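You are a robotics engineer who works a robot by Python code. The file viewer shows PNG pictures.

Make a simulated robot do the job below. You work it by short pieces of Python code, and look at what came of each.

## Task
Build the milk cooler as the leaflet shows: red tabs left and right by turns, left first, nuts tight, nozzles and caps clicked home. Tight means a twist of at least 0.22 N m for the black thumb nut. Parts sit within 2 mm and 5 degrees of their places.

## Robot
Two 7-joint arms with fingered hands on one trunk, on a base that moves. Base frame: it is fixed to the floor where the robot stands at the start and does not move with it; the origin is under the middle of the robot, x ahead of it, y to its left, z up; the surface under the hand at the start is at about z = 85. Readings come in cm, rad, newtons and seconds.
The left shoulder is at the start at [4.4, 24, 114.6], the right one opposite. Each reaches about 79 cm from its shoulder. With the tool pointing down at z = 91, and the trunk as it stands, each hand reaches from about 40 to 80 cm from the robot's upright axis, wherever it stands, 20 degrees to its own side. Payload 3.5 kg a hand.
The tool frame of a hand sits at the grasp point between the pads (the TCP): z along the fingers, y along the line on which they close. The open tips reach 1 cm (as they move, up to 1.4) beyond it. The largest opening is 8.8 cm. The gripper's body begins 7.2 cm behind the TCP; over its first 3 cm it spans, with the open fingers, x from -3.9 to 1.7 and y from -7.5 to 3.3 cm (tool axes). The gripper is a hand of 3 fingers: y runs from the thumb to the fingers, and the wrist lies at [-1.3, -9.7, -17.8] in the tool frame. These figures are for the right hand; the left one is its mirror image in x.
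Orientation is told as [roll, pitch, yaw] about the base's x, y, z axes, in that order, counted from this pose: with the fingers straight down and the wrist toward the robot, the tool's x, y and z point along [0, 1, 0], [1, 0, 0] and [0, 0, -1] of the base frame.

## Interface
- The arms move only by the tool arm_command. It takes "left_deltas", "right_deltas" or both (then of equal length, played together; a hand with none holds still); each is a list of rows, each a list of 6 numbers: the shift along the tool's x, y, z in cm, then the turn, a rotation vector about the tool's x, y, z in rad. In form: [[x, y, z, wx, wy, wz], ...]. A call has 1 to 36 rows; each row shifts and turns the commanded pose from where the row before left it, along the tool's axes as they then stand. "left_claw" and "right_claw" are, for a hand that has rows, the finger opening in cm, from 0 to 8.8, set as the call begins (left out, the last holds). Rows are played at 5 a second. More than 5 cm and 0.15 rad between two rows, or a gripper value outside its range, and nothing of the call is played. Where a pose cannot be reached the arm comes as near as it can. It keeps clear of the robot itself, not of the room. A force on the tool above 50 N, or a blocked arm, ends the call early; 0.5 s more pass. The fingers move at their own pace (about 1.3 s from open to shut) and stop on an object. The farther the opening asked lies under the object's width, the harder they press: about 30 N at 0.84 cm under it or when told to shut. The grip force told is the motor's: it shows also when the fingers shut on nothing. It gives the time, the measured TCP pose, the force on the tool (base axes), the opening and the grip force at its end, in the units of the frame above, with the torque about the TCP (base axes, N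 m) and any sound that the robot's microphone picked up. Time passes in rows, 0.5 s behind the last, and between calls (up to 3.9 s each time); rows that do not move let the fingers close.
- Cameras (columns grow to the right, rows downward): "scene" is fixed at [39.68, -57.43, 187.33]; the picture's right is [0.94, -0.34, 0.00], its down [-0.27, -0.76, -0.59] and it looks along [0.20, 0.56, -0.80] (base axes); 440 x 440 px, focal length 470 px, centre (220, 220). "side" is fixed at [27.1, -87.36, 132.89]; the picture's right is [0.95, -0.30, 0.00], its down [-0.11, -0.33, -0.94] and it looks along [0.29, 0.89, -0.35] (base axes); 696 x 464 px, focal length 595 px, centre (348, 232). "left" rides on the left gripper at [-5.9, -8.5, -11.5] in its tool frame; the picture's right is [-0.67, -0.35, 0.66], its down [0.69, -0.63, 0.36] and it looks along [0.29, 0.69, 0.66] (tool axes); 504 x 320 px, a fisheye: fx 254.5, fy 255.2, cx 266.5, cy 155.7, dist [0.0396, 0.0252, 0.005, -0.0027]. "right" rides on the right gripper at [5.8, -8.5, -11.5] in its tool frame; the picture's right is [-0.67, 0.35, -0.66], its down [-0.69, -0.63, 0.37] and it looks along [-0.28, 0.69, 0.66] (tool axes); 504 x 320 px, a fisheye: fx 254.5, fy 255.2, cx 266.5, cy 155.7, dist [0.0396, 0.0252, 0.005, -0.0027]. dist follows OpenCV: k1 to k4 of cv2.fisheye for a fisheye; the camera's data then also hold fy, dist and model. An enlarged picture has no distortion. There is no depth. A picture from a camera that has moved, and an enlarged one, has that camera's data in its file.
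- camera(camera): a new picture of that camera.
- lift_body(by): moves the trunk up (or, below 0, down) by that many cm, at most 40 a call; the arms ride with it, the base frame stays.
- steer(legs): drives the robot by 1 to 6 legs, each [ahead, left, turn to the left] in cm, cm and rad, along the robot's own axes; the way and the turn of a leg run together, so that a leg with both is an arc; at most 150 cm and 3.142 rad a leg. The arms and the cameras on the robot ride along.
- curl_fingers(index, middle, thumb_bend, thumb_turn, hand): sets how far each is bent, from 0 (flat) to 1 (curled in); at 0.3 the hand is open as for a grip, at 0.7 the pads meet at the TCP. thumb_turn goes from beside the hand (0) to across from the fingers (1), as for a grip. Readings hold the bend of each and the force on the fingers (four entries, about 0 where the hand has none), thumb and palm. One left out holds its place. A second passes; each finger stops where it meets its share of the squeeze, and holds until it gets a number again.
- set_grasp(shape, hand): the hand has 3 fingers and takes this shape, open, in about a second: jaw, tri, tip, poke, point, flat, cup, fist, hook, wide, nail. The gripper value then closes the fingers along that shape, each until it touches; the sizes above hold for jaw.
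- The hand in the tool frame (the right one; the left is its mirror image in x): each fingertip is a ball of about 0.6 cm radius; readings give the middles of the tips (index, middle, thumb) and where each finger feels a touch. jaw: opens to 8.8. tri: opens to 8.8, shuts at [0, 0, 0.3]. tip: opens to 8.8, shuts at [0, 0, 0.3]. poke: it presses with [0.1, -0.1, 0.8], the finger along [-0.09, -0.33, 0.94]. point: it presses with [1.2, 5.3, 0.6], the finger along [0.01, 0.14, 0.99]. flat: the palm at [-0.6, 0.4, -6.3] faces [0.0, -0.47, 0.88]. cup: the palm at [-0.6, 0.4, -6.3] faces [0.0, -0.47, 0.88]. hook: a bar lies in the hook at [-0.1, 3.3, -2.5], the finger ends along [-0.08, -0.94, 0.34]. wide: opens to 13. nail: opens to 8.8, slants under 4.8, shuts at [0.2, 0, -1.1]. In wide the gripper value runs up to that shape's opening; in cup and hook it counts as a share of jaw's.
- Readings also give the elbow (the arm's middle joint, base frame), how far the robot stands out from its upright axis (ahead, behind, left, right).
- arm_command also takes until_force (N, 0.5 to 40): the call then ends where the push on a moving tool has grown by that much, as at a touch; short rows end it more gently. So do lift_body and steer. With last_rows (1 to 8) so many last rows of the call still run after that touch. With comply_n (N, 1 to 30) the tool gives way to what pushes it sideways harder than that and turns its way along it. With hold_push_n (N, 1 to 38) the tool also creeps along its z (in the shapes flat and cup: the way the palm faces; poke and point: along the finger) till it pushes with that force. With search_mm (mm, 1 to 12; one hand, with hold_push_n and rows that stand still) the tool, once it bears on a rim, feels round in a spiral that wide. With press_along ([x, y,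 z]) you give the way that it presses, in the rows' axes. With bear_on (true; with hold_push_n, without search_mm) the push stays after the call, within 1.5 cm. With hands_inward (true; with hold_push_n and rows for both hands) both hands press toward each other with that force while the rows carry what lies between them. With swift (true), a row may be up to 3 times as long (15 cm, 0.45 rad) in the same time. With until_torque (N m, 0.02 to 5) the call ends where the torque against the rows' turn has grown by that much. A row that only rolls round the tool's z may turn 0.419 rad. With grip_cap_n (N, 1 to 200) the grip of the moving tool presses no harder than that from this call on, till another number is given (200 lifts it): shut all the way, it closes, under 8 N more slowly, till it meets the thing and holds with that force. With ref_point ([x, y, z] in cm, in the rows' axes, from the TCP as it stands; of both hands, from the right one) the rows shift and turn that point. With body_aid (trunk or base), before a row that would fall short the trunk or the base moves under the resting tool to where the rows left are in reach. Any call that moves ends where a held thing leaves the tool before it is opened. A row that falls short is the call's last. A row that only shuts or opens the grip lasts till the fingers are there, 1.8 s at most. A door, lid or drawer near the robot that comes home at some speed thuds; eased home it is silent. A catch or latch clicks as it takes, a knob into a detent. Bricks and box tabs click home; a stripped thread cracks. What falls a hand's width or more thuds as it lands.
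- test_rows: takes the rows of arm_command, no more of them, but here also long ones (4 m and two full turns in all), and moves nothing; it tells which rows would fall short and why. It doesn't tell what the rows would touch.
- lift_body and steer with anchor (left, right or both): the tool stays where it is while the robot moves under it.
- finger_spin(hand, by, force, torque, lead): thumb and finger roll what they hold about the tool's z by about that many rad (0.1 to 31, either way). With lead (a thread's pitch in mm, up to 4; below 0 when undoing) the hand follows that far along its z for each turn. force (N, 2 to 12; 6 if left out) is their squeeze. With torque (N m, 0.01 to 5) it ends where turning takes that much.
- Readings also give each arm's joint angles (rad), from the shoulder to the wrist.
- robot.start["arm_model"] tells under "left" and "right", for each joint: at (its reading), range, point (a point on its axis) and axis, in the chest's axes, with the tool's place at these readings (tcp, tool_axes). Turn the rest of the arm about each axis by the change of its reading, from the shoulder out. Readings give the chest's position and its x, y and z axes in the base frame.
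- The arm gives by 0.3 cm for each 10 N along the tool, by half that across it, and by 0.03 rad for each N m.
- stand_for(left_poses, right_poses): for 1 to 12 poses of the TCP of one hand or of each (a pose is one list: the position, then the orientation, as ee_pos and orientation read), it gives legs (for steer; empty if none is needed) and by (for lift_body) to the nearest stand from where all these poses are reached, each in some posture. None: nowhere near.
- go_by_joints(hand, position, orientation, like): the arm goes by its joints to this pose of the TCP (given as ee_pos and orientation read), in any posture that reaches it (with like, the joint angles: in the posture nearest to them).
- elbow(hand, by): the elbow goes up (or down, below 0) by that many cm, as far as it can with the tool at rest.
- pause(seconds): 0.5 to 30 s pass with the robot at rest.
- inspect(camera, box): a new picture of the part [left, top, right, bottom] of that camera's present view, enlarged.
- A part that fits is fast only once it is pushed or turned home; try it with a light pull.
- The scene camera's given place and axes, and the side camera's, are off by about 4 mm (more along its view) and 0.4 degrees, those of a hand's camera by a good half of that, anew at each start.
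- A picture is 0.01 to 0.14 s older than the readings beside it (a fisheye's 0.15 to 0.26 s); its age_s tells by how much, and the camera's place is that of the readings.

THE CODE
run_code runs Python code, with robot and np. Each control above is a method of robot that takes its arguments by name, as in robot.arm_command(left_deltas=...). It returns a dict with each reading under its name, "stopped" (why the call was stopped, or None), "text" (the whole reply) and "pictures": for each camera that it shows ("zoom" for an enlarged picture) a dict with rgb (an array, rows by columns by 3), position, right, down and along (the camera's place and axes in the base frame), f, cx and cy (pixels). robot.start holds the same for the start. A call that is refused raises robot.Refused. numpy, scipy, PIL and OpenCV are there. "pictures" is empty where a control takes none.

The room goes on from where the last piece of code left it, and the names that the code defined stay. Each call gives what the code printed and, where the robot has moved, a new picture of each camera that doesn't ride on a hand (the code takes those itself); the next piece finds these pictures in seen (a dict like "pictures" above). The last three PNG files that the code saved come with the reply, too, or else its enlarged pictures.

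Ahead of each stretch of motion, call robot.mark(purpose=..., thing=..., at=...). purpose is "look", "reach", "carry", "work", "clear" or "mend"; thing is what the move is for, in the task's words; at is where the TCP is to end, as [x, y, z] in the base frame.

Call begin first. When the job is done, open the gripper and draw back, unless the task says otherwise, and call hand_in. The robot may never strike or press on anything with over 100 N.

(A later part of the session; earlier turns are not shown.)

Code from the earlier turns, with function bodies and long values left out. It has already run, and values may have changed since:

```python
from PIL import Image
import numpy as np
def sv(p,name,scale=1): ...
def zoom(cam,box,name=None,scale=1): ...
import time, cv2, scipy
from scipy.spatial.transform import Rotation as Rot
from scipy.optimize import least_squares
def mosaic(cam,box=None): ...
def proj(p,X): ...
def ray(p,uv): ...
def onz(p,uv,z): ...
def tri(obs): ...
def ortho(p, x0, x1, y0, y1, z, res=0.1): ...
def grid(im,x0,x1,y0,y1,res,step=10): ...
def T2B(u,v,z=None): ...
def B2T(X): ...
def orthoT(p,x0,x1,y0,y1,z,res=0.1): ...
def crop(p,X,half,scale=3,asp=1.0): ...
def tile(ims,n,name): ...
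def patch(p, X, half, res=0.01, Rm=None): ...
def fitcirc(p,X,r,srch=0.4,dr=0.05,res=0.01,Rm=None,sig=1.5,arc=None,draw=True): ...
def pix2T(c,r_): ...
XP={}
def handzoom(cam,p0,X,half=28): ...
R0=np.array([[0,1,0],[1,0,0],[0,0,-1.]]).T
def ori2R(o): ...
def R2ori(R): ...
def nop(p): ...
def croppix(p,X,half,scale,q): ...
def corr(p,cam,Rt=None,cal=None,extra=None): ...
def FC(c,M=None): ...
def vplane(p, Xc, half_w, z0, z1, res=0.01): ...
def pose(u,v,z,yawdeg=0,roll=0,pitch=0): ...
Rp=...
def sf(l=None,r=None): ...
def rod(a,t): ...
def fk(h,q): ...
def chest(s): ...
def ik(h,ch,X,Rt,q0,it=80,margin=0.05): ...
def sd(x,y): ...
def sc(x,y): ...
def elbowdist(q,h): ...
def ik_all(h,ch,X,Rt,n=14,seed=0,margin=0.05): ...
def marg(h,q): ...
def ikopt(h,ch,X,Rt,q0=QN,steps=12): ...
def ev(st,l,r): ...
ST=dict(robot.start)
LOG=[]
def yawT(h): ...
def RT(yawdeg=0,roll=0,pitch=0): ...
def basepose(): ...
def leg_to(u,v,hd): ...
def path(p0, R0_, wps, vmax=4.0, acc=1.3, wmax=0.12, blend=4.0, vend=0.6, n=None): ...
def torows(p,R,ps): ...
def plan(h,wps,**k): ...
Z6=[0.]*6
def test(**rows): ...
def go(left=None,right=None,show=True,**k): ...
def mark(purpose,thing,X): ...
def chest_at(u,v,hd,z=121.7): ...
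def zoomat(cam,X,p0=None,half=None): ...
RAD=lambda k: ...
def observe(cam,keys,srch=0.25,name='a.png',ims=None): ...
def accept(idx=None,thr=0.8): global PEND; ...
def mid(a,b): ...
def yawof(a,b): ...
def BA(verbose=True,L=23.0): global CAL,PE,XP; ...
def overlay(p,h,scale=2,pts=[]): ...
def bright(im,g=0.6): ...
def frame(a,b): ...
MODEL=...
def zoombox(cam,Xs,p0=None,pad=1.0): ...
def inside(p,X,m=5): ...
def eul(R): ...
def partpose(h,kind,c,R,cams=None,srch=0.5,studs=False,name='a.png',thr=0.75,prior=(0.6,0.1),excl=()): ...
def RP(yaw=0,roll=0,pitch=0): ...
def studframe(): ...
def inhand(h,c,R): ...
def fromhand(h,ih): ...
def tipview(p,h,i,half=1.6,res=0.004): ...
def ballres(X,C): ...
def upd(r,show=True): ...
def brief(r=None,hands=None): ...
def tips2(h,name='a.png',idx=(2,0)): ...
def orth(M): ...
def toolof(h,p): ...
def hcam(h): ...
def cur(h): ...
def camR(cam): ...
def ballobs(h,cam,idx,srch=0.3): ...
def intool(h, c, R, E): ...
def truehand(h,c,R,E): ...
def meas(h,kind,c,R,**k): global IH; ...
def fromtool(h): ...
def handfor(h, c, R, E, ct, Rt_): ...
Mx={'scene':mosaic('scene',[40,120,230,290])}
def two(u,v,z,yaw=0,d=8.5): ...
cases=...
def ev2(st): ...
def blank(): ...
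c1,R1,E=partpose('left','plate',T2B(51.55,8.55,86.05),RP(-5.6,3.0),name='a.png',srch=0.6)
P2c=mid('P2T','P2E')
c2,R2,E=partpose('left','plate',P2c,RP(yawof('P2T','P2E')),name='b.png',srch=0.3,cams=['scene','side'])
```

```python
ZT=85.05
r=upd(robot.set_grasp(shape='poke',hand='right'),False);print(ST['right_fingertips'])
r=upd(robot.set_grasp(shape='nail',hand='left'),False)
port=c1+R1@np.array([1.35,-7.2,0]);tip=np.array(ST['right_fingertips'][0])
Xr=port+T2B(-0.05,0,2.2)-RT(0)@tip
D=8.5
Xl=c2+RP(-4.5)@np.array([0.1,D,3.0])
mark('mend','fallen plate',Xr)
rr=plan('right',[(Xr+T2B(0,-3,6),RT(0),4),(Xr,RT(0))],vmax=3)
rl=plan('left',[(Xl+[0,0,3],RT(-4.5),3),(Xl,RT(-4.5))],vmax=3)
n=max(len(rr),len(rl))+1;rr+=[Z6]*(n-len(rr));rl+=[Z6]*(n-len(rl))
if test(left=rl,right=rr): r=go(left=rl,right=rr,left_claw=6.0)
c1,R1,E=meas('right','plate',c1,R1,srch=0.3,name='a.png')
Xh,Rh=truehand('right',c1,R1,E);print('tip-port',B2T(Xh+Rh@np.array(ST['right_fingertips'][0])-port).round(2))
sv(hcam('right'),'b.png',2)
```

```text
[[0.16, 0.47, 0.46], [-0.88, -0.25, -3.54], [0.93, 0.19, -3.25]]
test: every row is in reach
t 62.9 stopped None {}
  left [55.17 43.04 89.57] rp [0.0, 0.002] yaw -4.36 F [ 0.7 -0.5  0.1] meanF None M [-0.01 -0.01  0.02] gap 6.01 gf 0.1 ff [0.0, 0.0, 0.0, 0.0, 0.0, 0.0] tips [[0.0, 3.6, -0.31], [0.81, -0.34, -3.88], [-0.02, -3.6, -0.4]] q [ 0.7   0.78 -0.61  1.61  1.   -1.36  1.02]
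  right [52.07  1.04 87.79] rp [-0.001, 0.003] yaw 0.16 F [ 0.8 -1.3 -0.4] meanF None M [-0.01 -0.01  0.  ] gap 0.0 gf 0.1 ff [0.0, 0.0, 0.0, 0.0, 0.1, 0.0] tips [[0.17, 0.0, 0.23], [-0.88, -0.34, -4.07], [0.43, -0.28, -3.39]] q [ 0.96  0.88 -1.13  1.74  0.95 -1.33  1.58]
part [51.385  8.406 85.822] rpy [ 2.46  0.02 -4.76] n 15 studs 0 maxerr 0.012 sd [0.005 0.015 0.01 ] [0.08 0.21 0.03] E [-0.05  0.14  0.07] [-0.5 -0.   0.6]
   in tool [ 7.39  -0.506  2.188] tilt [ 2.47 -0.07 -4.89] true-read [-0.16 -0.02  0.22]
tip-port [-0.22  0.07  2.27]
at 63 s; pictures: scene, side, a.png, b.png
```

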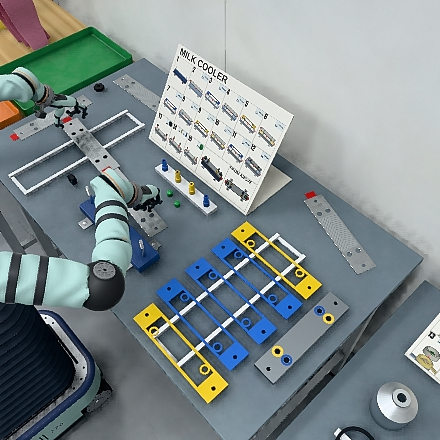

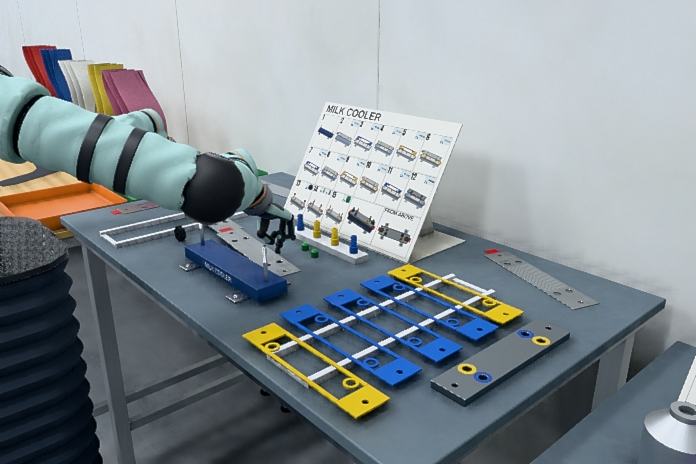

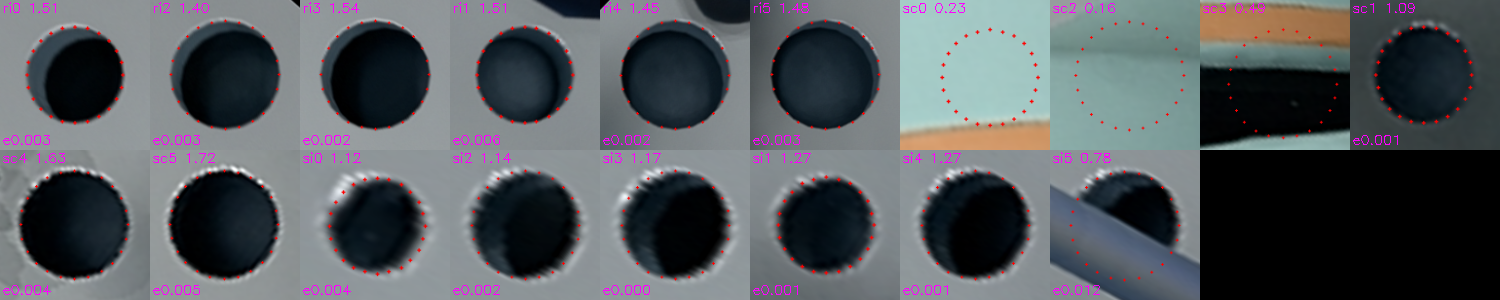

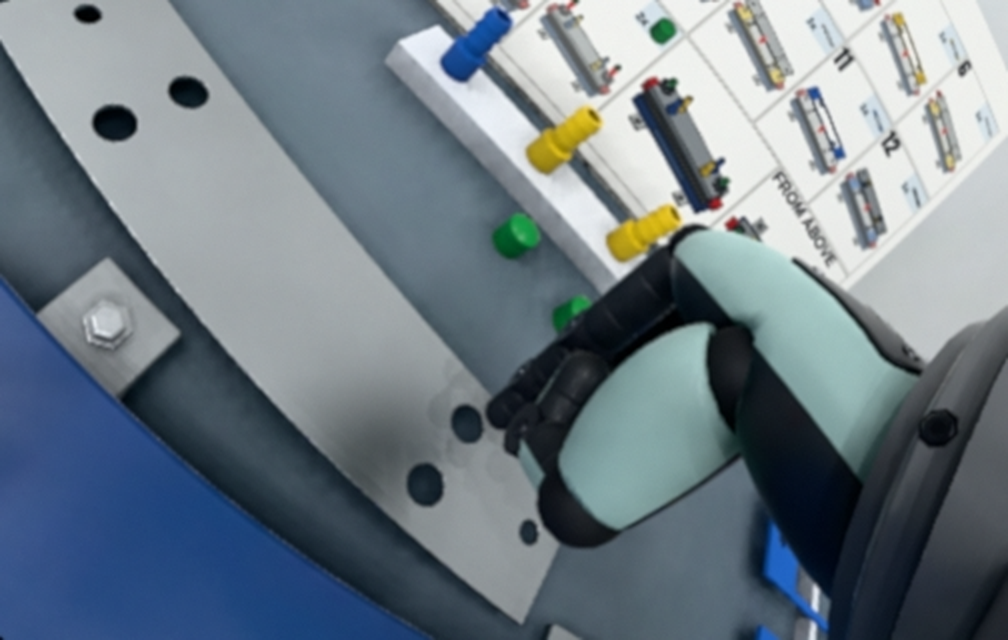

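```python
def rel(h,*steps,R=None,**k):
    # steps: cumulative table-frame offsets from the present pose
    X,Rh=cur(h);return plan(h,[(X+T2B(*s[:3]),R)+tuple(s[3:]) for s in steps],**k)
ACT=['right']
mark('mend','fallen plate',cur('right')[0]+T2B(1.7,-3.4,-2.1))
r=go(right=rel('right',(0.17,-0.07,-0.8,0.5),(0.17,-0.07,-2.25),vmax=0.5),until_force=2.5)
r=go(right=rel('right',(1.5,-3.4,0.03),vmax=0.6)+[Z6])
c1,R1,E=meas('right','plate',T2B(52.2,5.1,85.25),RP(-1.0),srch=0.8,name='a.png')
sv(zoom('side',[170,200,330,305]),'b.png',1.5)
```

```text
t 64.4 stopped None {'right_touch': [[0.51, 0.18, 0.9], None, None]}
  right [52.19  0.93 85.93] rp [-0.001, 0.003] yaw 0.16 F [-0.9  0.   1.3] meanF None M [ 0.01 -0.01 -0.01] gap 0.0 gf 0.0 ff [1.1, 0.0, 0.0, 0.0, 0.0, 0.0] tips [[0.17, 0.0, 0.23], [-0.88, -0.34, -4.07], [0.43, -0.28, -3.39]] q [ 0.94  0.86 -1.16  1.69  0.9  -1.28  1.57]
t 66.2 stopped None {'right_touch': [[-0.09, 0.28, 0.88], None, None]}
  right [53.63 -2.24 85.94] rp [0.0, 0.003] yaw 0.28 F [1.1 3.9 1. ] meanF None M [0.07 0.04 0.02] gap 0.0 gf 0.0 ff [5.3, 0.0, 0.0, 0.1, 0.0, 0.0] tips [[0.19, 0.1, 0.3], [-0.88, -0.34, -4.07], [0.43, -0.28, -3.39]] q [ 0.93  0.91 -1.15  1.64  0.92 -1.17  1.47]
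part [52.339  5.266 85.27 ] rpy [-0.24 -0.04  0.98] n 3 studs 0 maxerr 0.007 sd [0.387 0.272 0.464] [4.4  5.16 3.7 ] E [-0.02 -0.04  0.  ] [-0.2 -0.  -0.2]
   in tool [ 7.649 -1.081  0.682] tilt [-0.35 -0.15  0.77] true-read [-0.18 -0.14 -0.  ]
at 66 s; pictures: scene, side, a.png, b.png
```

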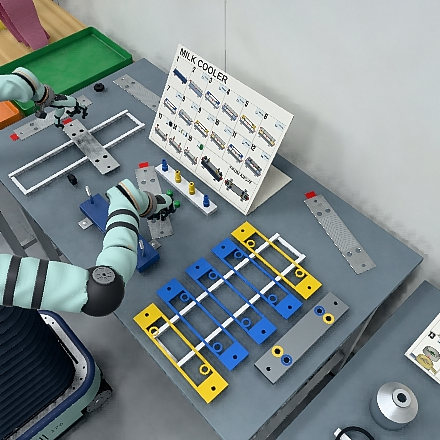

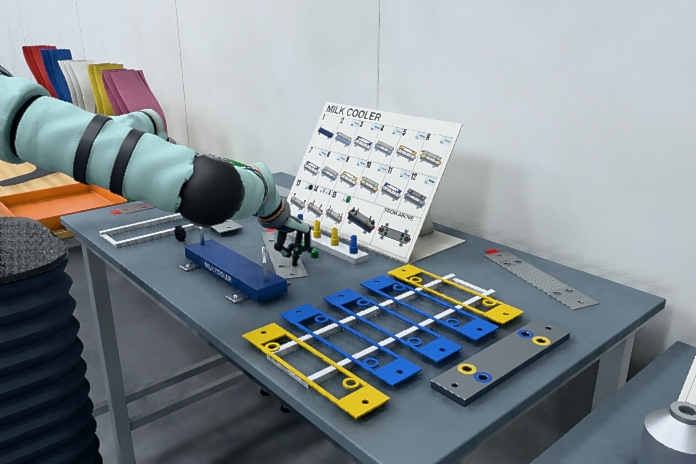

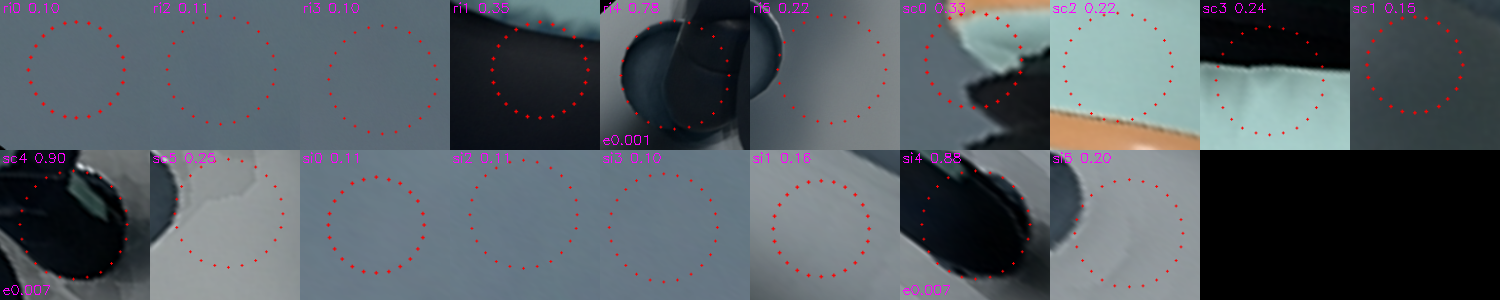

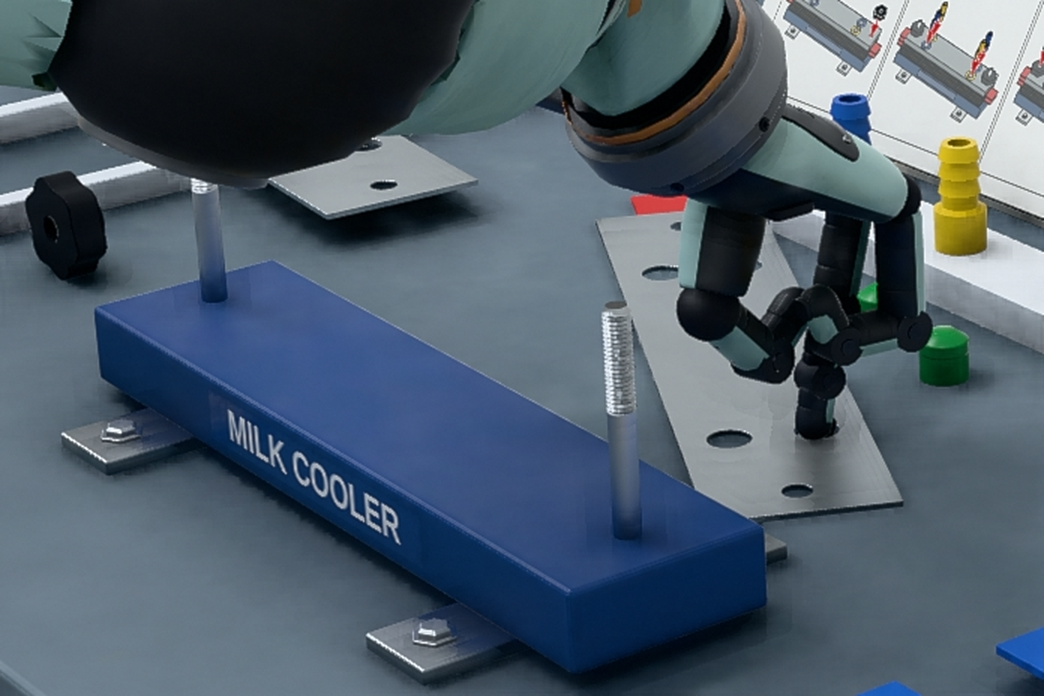

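```python
X,Rh=cur('right')
Xr=c2+RP(-4.5)@np.array([0.1,-D,4.5])
mark('clear','fallen plate',X+T2B(-0.5,3,8))
rr=plan('right',[(X+T2B(0,0.25,0.5),None,0.3),(X+T2B(0,0.4,5),None,3),(T2B(52,14,94.5),RT(-3),6),(Xr,RT(-4.5))],vmax=3.2)
mark('reach','plate on the rack',Xr)
if test(right=rr): r=go(right=rr)
r=upd(robot.set_grasp(shape='nail',hand='right'))
Mx={'scene':mosaic('scene',[60,110,230,290])}
Image.fromarray(grid(orthoT(FC('scene',Mx),30,75,-15,50,85.25,0.05),30,75,-15,50,0.05,5)).save('a.png')
sv(zoom('side',[160,190,370,310]),'b.png',2)
```

```text
test: every row is in reach
t 69.4 stopped None {}
  right [54.   25.98 90.71] rp [-0.001, -0.004] yaw -4.65 F [-0.7 -0.4 -0.4] meanF None M [-0.01  0.02  0.  ] gap 0.0 gf 0.0 ff [0.1, 0.0, 0.0, 0.1, 0.0, 0.0] tips [[0.2, -0.03, 0.17], [-0.88, -0.34, -4.07], [0.43, -0.28, -3.39]] q [ 1.28  0.16 -1.22  1.16  1.02 -1.61  1.88]
t 70.3 stopped None {}
  right [54.01 25.98 90.71] rp [-0.001, -0.004] yaw -4.65 F [ 0.8  0.3 -0.8] meanF None M [ 0.01 -0.    0.  ] gap 8.3 gf 0.1 ff [0.0, 0.0, 0.1, 0.1, 0.0, 0.0] tips [[0.03, 4.92, 0.11], [-0.88, -0.34, -4.07], [-0.03, -4.77, 0.2]] q [ 1.28  0.16 -1.22  1.16  1.02 -1.61  1.88]
at 70 s; pictures: scene, side, a.png, b.png
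```

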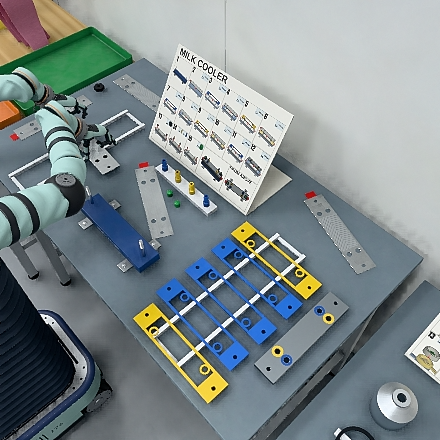

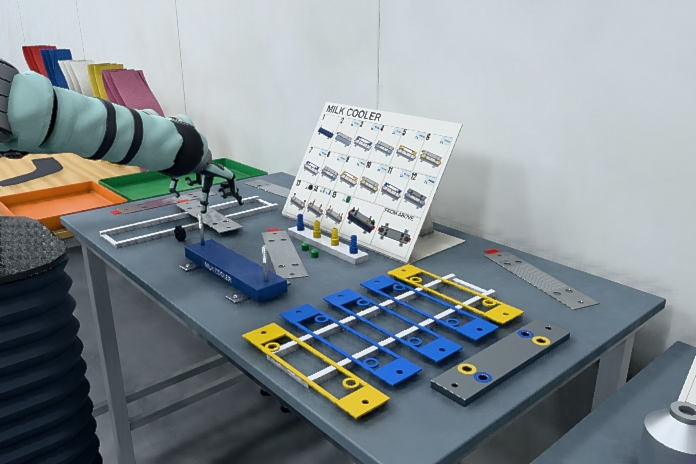

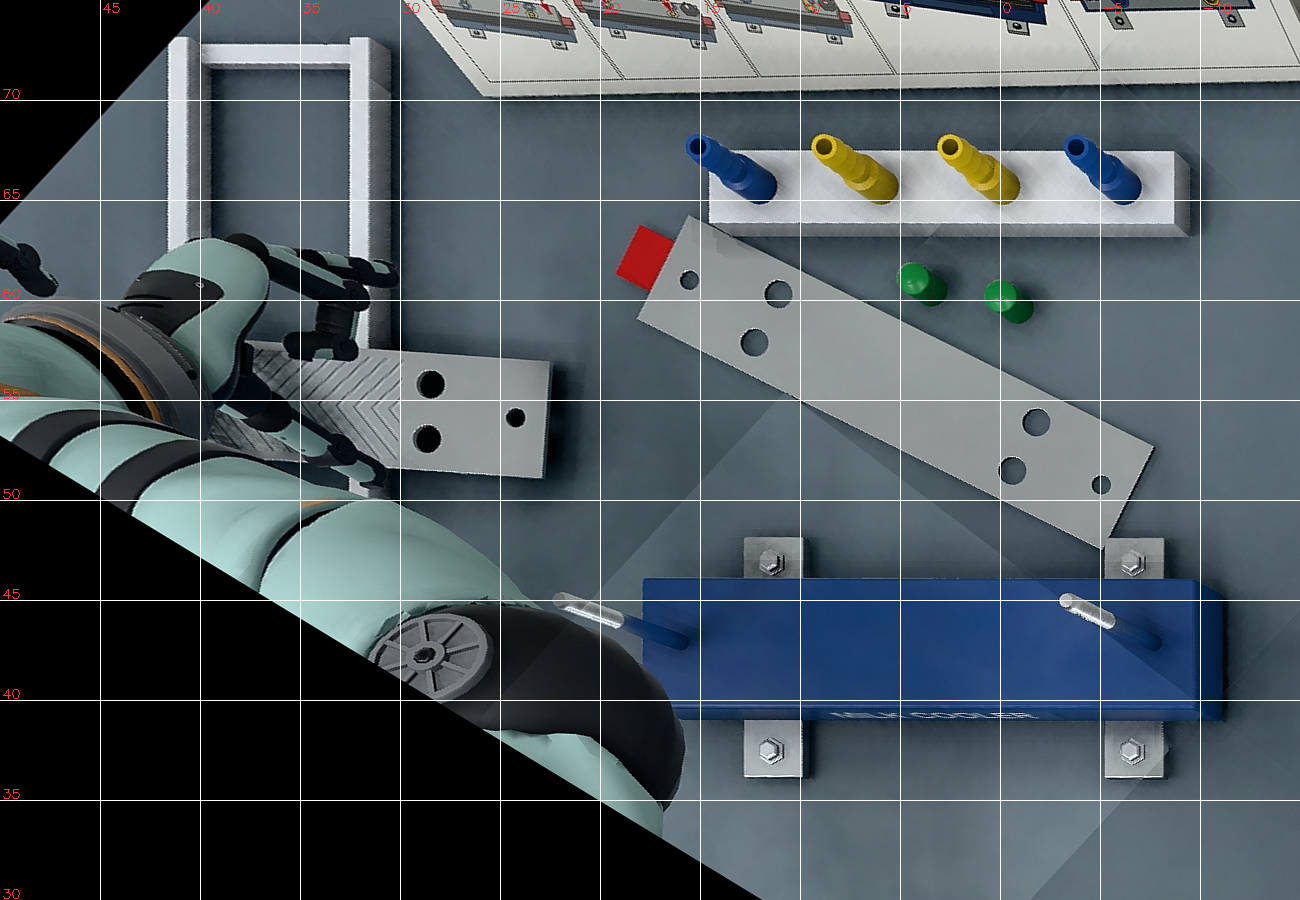

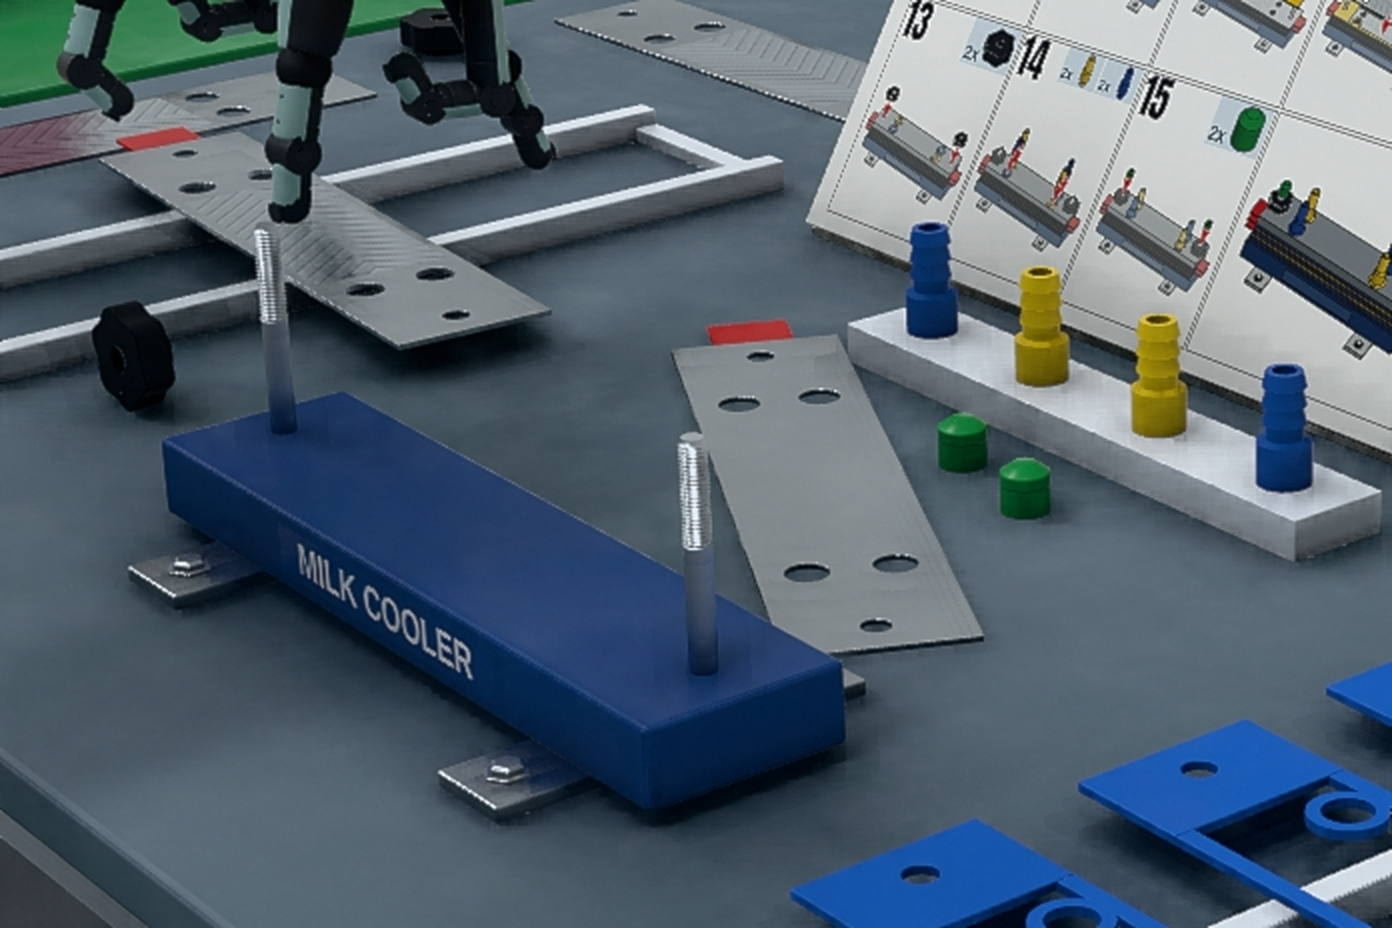

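```python
LM={}
def pp2(kind,c,R,hands=('left','right'),fixed=('scene','side'),srch=0.5,lms=(),name='a.png',thr=0.8,prior=(0.6,0.1),excl=()):
    mod=MODEL[kind];c0,R0_=np.array(c,float),R.copy();views=[];sob=[];sims=[];hands=list(hands)
    for cam in hands+list(fixed):
        p0=hcam(cam) if cam in hands else None
        for sg in(1,-1):
            idx=[i for i,m in enumerate(mod) if m[1]*sg>0]
            Xs=[c+R@np.array([mod[i][0],mod[i][1],0]) for i in idx]
            p=zoombox(cam,Xs,p0,pad=1.0+srch)
            if p is not None: views.append((cam,p,idx))
        if cam in hands:
            for k in lms:
                if (cam,k) in excl: continue
                p=zoomat(cam,XP[k],p0)
                if p is None: continue
                p=corr(p,cam,camR(cam))
                Xc,r_,im,s=fitcirc(p,XP[k],RAD(k),srch=0.3,dr=0,res=0.01);im=cv2.resize(im,(150,150));d=B2T(Xc-XP[k])
                cv2.putText(im,'%s %s %.2f'%(k,cam[:2],s),(2,12),0,0.45,(255,0,255),1);cv2.putText(im,'%.2f %.2f'%(d[0],d[1]),(2,144),0,0.45,(255,0,255),1)
                if s>0.6:sims.append(im)
                if s>0.85: sob.append((cam,p,k,ray(p,proj(p,Xc))))
    nE=len(hands);E=np.zeros((nE,6));s=None
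    for it,sr in enumerate([srch,min(srch,0.25),0.12]):
        ob=[];ims=[]
        for cam,p,idx in views:
            q=dict(p)
            if cam in hands:
                e=E[hands.index(cam)];Rm=Rot.from_rotvec(e[3:]).as_matrix();q['position']=p['position']+e[:3]
                for a in['right','down','along']:q[a]=Rm@p[a]
            for i in idx:
                X=c+R@np.array([mod[i][0],mod[i][1],0])
                if not inside(q,X,12) or (cam,i) in excl: continue
                Xc,r_,im,sc_=fitcirc(q,X,mod[i][2],srch=sr,dr=0,res=0.0125 if mod[i][2]<1 else 0.02,Rm=R)
                if sc_>0.55: ims.append([cv2.resize(im,(150,150)),'%s%d %.2f'%(cam[:2],i,sc_),None])
                if sc_>(thr if it else thr+0.1): ims[-1][2]=len(ob);ob.append((cam,p,i,ray(p,proj(q,Xc))))
        if not ob:
            print('nothing found');
            if ims and name: tile([a[0] for a in ims],10,name)
            return c,R,{h:np.zeros(6) for h in hands}
        def rr(x,raw=False):
            cc=c0+x[:3];Rr=Rot.from_rotvec(x[3:6]).as_matrix()@R0_;Es=x[6:].reshape(nE,6);Re=[Rot.from_rotvec(e[3:]).as_matrix() for e in Es];o=[]
            for cam,p,i,d in ob+sob:
                X=XP[i] if isinstance(i,str) else cc+Rr@np.array([mod[i][0],mod[i][1],0]);P=p['position']
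                if cam in hands: j=hands.index(cam);P=P+Es[j,:3];d=Re[j]@d
                o.append(np.cross(X-P,d)/(1 if raw else (0.008 if cam in hands and not isinstance(i,str) else 0.014)))
            if raw: return [np.linalg.norm(a) for a in o]
            return np.concatenate(o+[x[:3]/prior[0],x[3:6]/prior[1],Es[:,:3].ravel()/0.08,Es[:,3:].ravel()/0.001])
        x0=np.concatenate([c-c0,Rot.from_matrix(R@R0_.T).as_rotvec(),E.ravel()])
        s=least_squares(rr,x0,loss='soft_l1',f_scale=1.5,x_scale='jac');s=least_squares(rr,s.x,loss='cauchy',f_scale=2.5,x_scale='jac')
        c=c0+s.x[:3];R=Rot.from_rotvec(s.x[3:6]).as_matrix()@R0_;E=s.x[6:].reshape(nE,6)
    er=rr(s.x,True);J=s.jac;sdv=np.sqrt(np.diag(np.linalg.inv(J.T@J+1e-6*np.eye(J.shape[1]))))
    for im,t,j in ims:
        cv2.putText(im,t,(2,12),0,0.45,(255,0,255),1)
        if j is not None: cv2.putText(im,'e%.3f'%er[j],(2,144),0,0.45,(255,0,255),1)
    if name: tile([a[0] for a in ims]+sims,10,name)
    print('part',B2T(c).round(3),'rpy',eul(R).round(2),[o[0][:2]+str(o[2]) for o in ob+sob],'maxerr %.3f'%max(er),'sd',sdv[:3].round(3),np.degrees(sdv[3:6]).round(2))
    Ed={h:E[j] for j,h in enumerate(hands)}
    for h in hands:
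        IT[h]=intool(h,c,R,Ed[h]);TRUE[h]=truehand(h,c,R,Ed[h])
        print('  ',h,'in tool',IT[h][0].round(3),'tilt',np.degrees(Rot.from_matrix(R0@IT[h][1]).as_euler('xyz')).round(2),'true-read',B2T(TRUE[h][0]-cur(h)[0]).round(2),'E',B2T(Ed[h][:3]).round(2))
    return c,R,Ed
IT={};TRUE={}
ACT=['left','right']
c2,R2,E=pp2('plate',T2B(54.4,34.6,86.46),RP(-4.2),lms=['Z1','Z2','Z3','P3E','P3T','P4E'])
print(B2T(ST['right_elbow']),B2T(ST['left_elbow']))
tile([cv2.resize(hcam(h)['rgb'],None,fx=1.6,fy=1.6,interpolation=cv2.INTER_CUBIC) for h in('left','right')],2,'b.png')
```

```text
part [54.421 34.579 86.459] rpy [ 0.    0.04 -3.98] ['le0', 'le2', 'le3', 'le4', 'le5', 'ri0', 'ri2', 'ri3', 'ri4', 'ri5', 'sc1', 'sc4', 'sc5', 'si0', 'si3', 'si1', 'si4', 'si5'] maxerr 0.007 sd [0.005 0.021 0.011] [0.07 0.17 0.03]
   left in tool [-8.591 -0.033  2.93 ] tilt [ 0.04 -0.05  0.44] true-read [-0.16  0.02 -0.11] E [ 0.04  0.03 -0.03]
   right in tool [ 8.625 -0.166  4.377] tilt [0.02 0.19 0.55] true-read [-0.11 -0.01  0.13] E [0.03 0.04 0.11]
[ 31.56195994  -0.11482578 112.11      ] [ 21.18861243  60.04084363 105.85      ]
at 70 s; pictures: a.png, b.png
```

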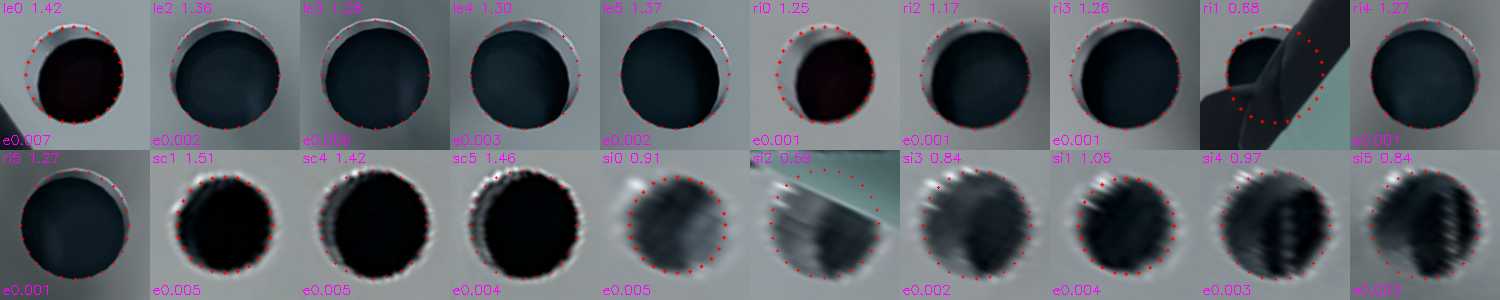

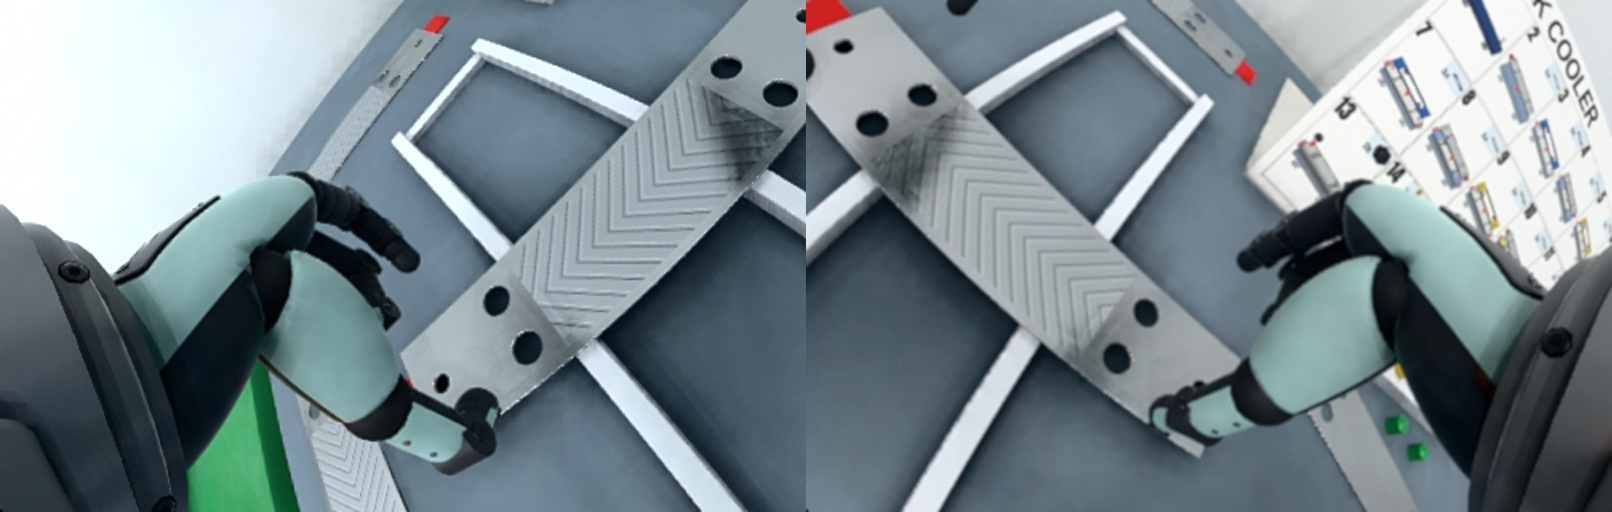

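```python
def tgt(h,Xtrue,Rtrue):
    # target for the readings, given a wanted true pose
    X,Rh=cur(h);Xt,Rt_=TRUE[h];return Xtrue-(Xt-X),Rtrue@Rt_.T@Rh
def both(wl,wr,pad=1,**k):
    rl=plan('left',wl,**k);rr=plan('right',wr,**k);n=max(len(rl),len(rr))
    return dict(left=plan('left',wl,n=n,**k)+[Z6]*pad,right=plan('right',wr,n=n,**k)+[Z6]*pad)
yaw2=eul(R2)[2];W={}
for h,sg in(('left',1),('right',-1)):
    X,Rr=tgt(h,c2+RP(yaw2)@np.array([0.05,sg*D,-1.28]),RT(yaw2));W[h]=[(X+[0,0,2.8],Rr,0.8),(X,Rr)]
mark('reach','plate on the rack',W['left'][-1][0])
rows=both(W['left'],W['right'],vmax=0.7,pad=2)
if test(**rows): r=go(**rows,left_claw=5.7,right_claw=5.7)
c2,R2,E=pp2('plate',c2,R2,srch=0.4)
def lookside(X,name='b.png',half=30,sc=2,g=0.7): Image.fromarray(bright(cv2.resize(zoomat('side',X,half=half)['rgb'],None,fx=sc,fy=sc,interpolation=cv2.INTER_CUBIC),g)).save(name)
lookside(c2+T2B(0,-2,1),half=34)
```

```text
test: every row is in reach
t 73.4 stopped None {}
  left [55.3  43.1  85.35] rp [-0.001, 0.004] yaw -3.85 F [-0.5 -0.6 -0.6] meanF [-0.12  0.01 -0.17] M [-0.01 -0.02  0.02] gap 5.73 gf 0.0 ff [0.0, 0.1, 0.1, 0.1, 0.1, 0.1] tips [[0.03, 3.51, -0.47], [0.81, -0.29, -3.96], [0.05, -3.39, -0.66]] q [ 0.66  0.74 -0.64  1.53  0.91 -1.25  0.98]
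  right [53.97 25.99 85.33] rp [-0.004, -0.002] yaw -4.13 F [0.2 0.1 0.5] meanF [ 0.   -0.17  0.1 ] M [ 0.04  0.   -0.02] gap 5.75 gf 0.1 ff [0.0, 0.0, 0.1, 0.0, 0.0, 0.0] tips [[0.04, 3.5, -0.5], [-0.88, -0.34, -4.07], [-0.04, -3.51, -0.59]] q [ 1.23  0.1  -1.3   1.03  0.92 -1.44  1.84]
part [54.424 34.581 86.455] rpy [-0.02 -0.01 -3.98] ['le2', 'le3', 'le4', 'le5', 'ri2', 'ri3', 'ri4', 'ri5', 'sc2', 'sc1', 'sc5', 'si0', 'si3', 'si1', 'si5'] maxerr 0.010 sd [0.005 0.022 0.013] [0.06 0.15 0.03]
   left in tool [-8.557 -0.061 -1.192] tilt [ 0.16 -0.17 -0.09] true-read [-0.24  0.01 -0.11] E [-0.06 -0.09  0.1 ]
   right in tool [ 8.522  0.062 -1.195] tilt [0.2  0.05 0.13] true-read [-0.22  0.1  -0.04] E [-0.08  0.12  0.16]
at 73 s; pictures: scene, side, a.png, b.png
```

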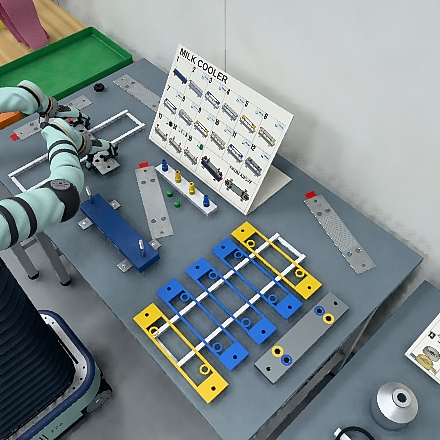

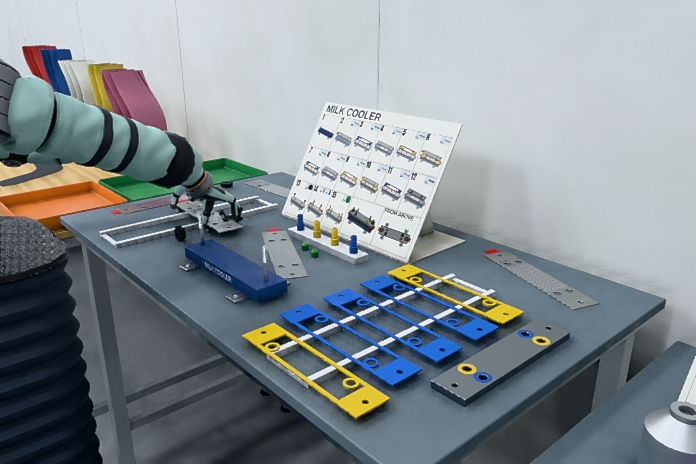

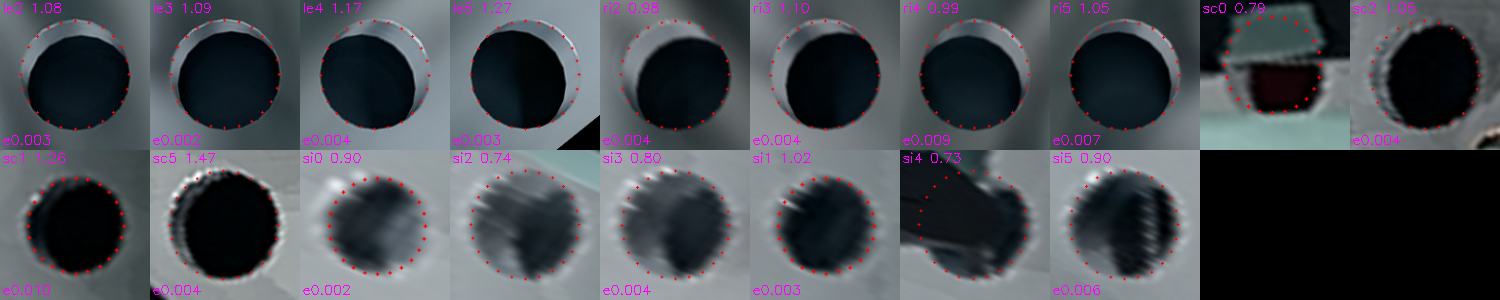

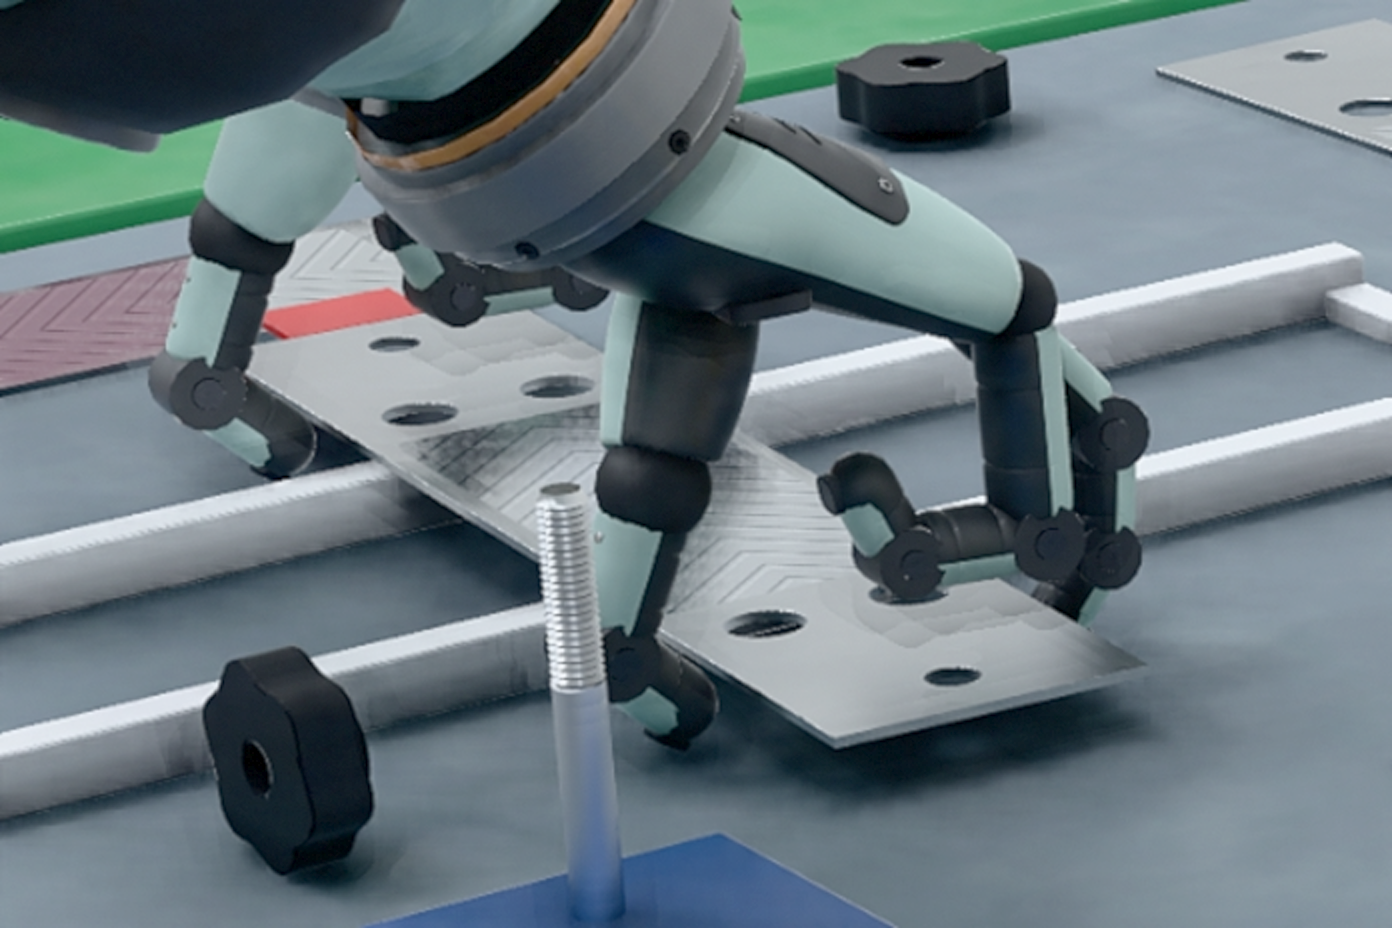

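```python
mark('work','plate on the rack',cur('left')[0])
dn=[[0,0,0.1,0,0,0],[0,0,0.1,0,0,0],Z6,Z6,Z6]
r=go(left=dn,right=dn,left_claw=4.0,right_claw=4.0,grip_cap_n=7)
c2,R2,E=pp2('plate',c2+[0,0,0.55],R2,srch=0.7)
lookside(c2+T2B(0,-2,1),half=34)
```

```text
t 74.9 stopped None {'left_touch': [[-0.18, 3.13, -1.69], None, [0.03, -2.57, -1.32]], 'right_touch': [[0.06, 3.28, -1.66], None, [0.04, -2.58, -1.32]]}
  left [54.95 43.07 85.16] rp [-0.001, 0.004] yaw -3.85 F [-0.4 -0.4 -0.4] meanF [0.13 0.06 0.1 ] M [ 0.01 -0.01 -0.02] gap 5.41 gf 7.2 ff [1.3, 0.0, 0.1, 0.0, 1.0, 0.0] tips [[-0.09, 2.66, -0.71], [0.83, -0.29, -4.79], [0.05, -2.77, -0.72]] q [ 0.65  0.74 -0.64  1.53  0.9  -1.25  0.98]
  right [53.95 26.08 85.14] rp [-0.004, -0.002] yaw -4.13 F [-0.7  0.7 -0.9] meanF [-0.2   0.13  0.28] M [-0.01  0.06  0.01] gap 5.33 gf 6.9 ff [1.1, 0.3, 0.0, 0.1, 1.3, 0.0] tips [[0.03, 2.69, -0.75], [-0.81, -0.25, -4.68], [-0.01, -2.7, -0.78]] q [ 1.23  0.1  -1.3   1.02  0.92 -1.44  1.84]
part [54.68  34.556 86.838] rpy [ 0.1  -4.16 -3.78] ['le2', 'le3', 'le4', 'le5', 'ri2', 'ri3', 'ri4', 'ri5', 'sc2', 'sc1', 'sc5', 'si0', 'si1', 'si5'] maxerr 0.012 sd [0.006 0.021 0.014] [0.06 0.17 0.04]
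   left in tool [-8.589  0.272 -1.788] tilt [ 0.28 -4.32  0.14] true-read [ 0.04  0.07 -0.14] E [ 0.01 -0.03 -0.11]
   right in tool [ 8.547  0.272 -1.788] tilt [ 0.25 -4.02  0.3 ] true-read [-0.15 -0.03 -0.07] E [-0.01  0.05  0.03]
at 75 s; pictures: scene, side, a.png, b.png
```

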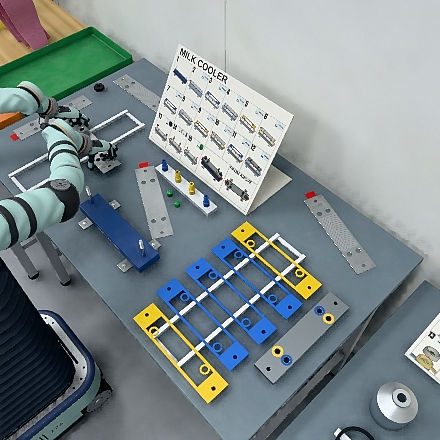

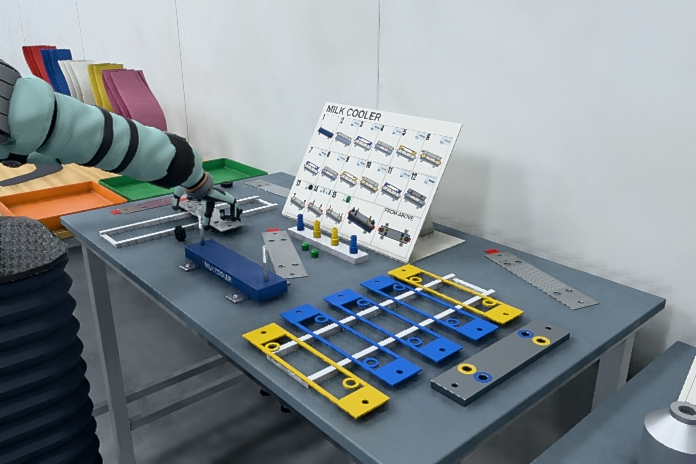

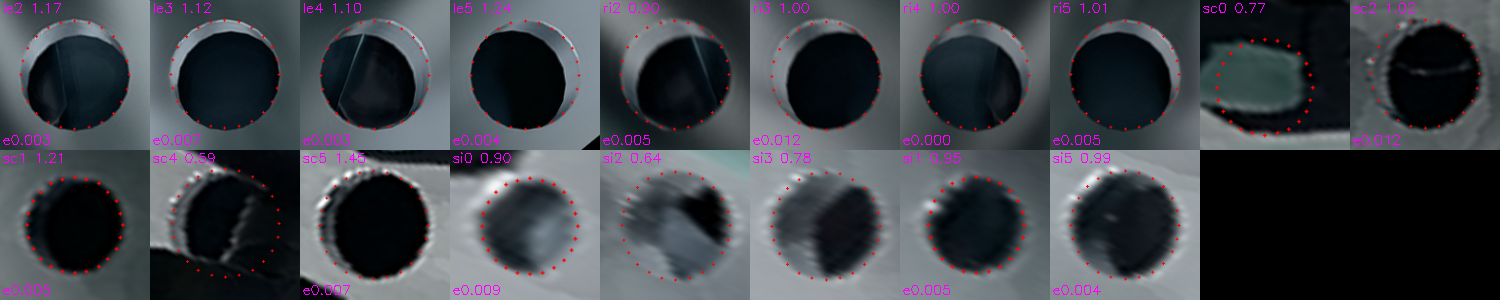

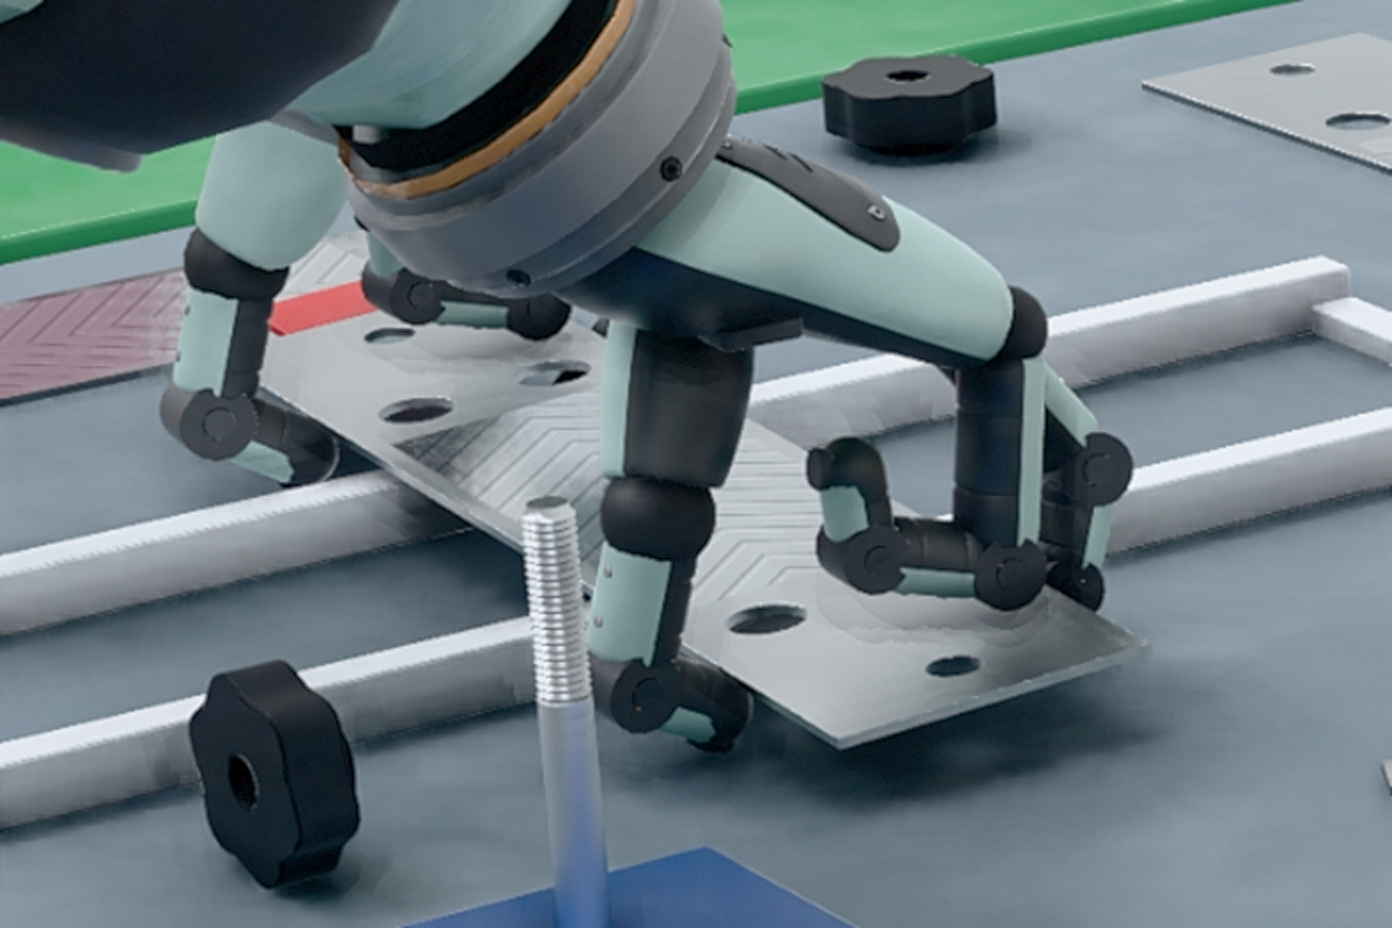

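```python
mark('carry','plate on the rack',cur('left')[0]+[0,0,1.5])
up=[Z6,Z6,[0,0,-0.3,0,0,0],[0,0,-0.6,0,0,0],[0,0,-0.6,0,0,0],Z6,Z6]
r=go(left=up,right=up,left_claw=2.9,right_claw=2.9,grip_cap_n=10)
c2,R2,E=pp2('plate',c2+[0,0,1.7],R2,srch=0.7)
lookside(c2+T2B(0,-2,0),half=34)
```

```text
t 77.6 stopped None {'left_touch': [[-0.09, 2.82, -1.71], [1.05, 2.4, -1.83], [0.06, -2.99, -2.03]], 'right_touch': [[0.1, 2.74, -1.79], [-0.94, 2.39, -1.89], [-0.12, -3.12, -2.03]]}
  left [55.14 43.08 86.78] rp [0.0, 0.004] yaw -3.85 F [-0.3 -0.3 -1.4] meanF [-0.2  -0.08 -1.16] M [ 0.03 -0.03 -0.02] gap 2.65 gf 0.2 ff [5.8, 5.0, 0.1, 0.0, 1.3, 0.0] tips [[-0.14, 1.96, -1.02], [0.74, -0.32, -4.21], [-0.14, -2.04, -1.21]] q [ 0.66  0.75 -0.63  1.56  0.93 -1.29  1.  ]
  right [53.91 26.03 86.57] rp [-0.005, -0.002] yaw -4.13 F [-0.3  0.3 -2. ] meanF [ 0.08  0.17 -0.9 ] M [-0.03  0.03 -0.02] gap 2.56 gf 0.5 ff [4.7, 3.7, 0.0, 0.1, 1.6, 0.0] tips [[0.1, 2.07, -1.03], [-0.83, -0.43, -4.22], [0.07, -1.95, -1.24]] q [ 1.24  0.12 -1.28  1.07  0.95 -1.49  1.85]
part [54.21  34.584 88.713] rpy [ 0.09  3.88 -4.11] ['le4', 'le5', 'ri2', 'ri3', 'sc1', 'sc5', 'si5'] maxerr 0.006 sd [0.026 0.032 0.036] [0.27 0.22 0.17]
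   left in tool [-8.531 -0.266 -2.01 ] tilt [ 0.15  3.7  -0.18] true-read [-0.09 -0.   -0.09] E [ 0.01 -0.04  0.05]
   right in tool [ 8.561 -0.176 -2.21 ] tilt [ 0.27  3.96 -0.02] true-read [-0.13 -0.01 -0.04] E [-0.06  0.09  0.03]
at 78 s; pictures: scene, side, a.png, b.png
```

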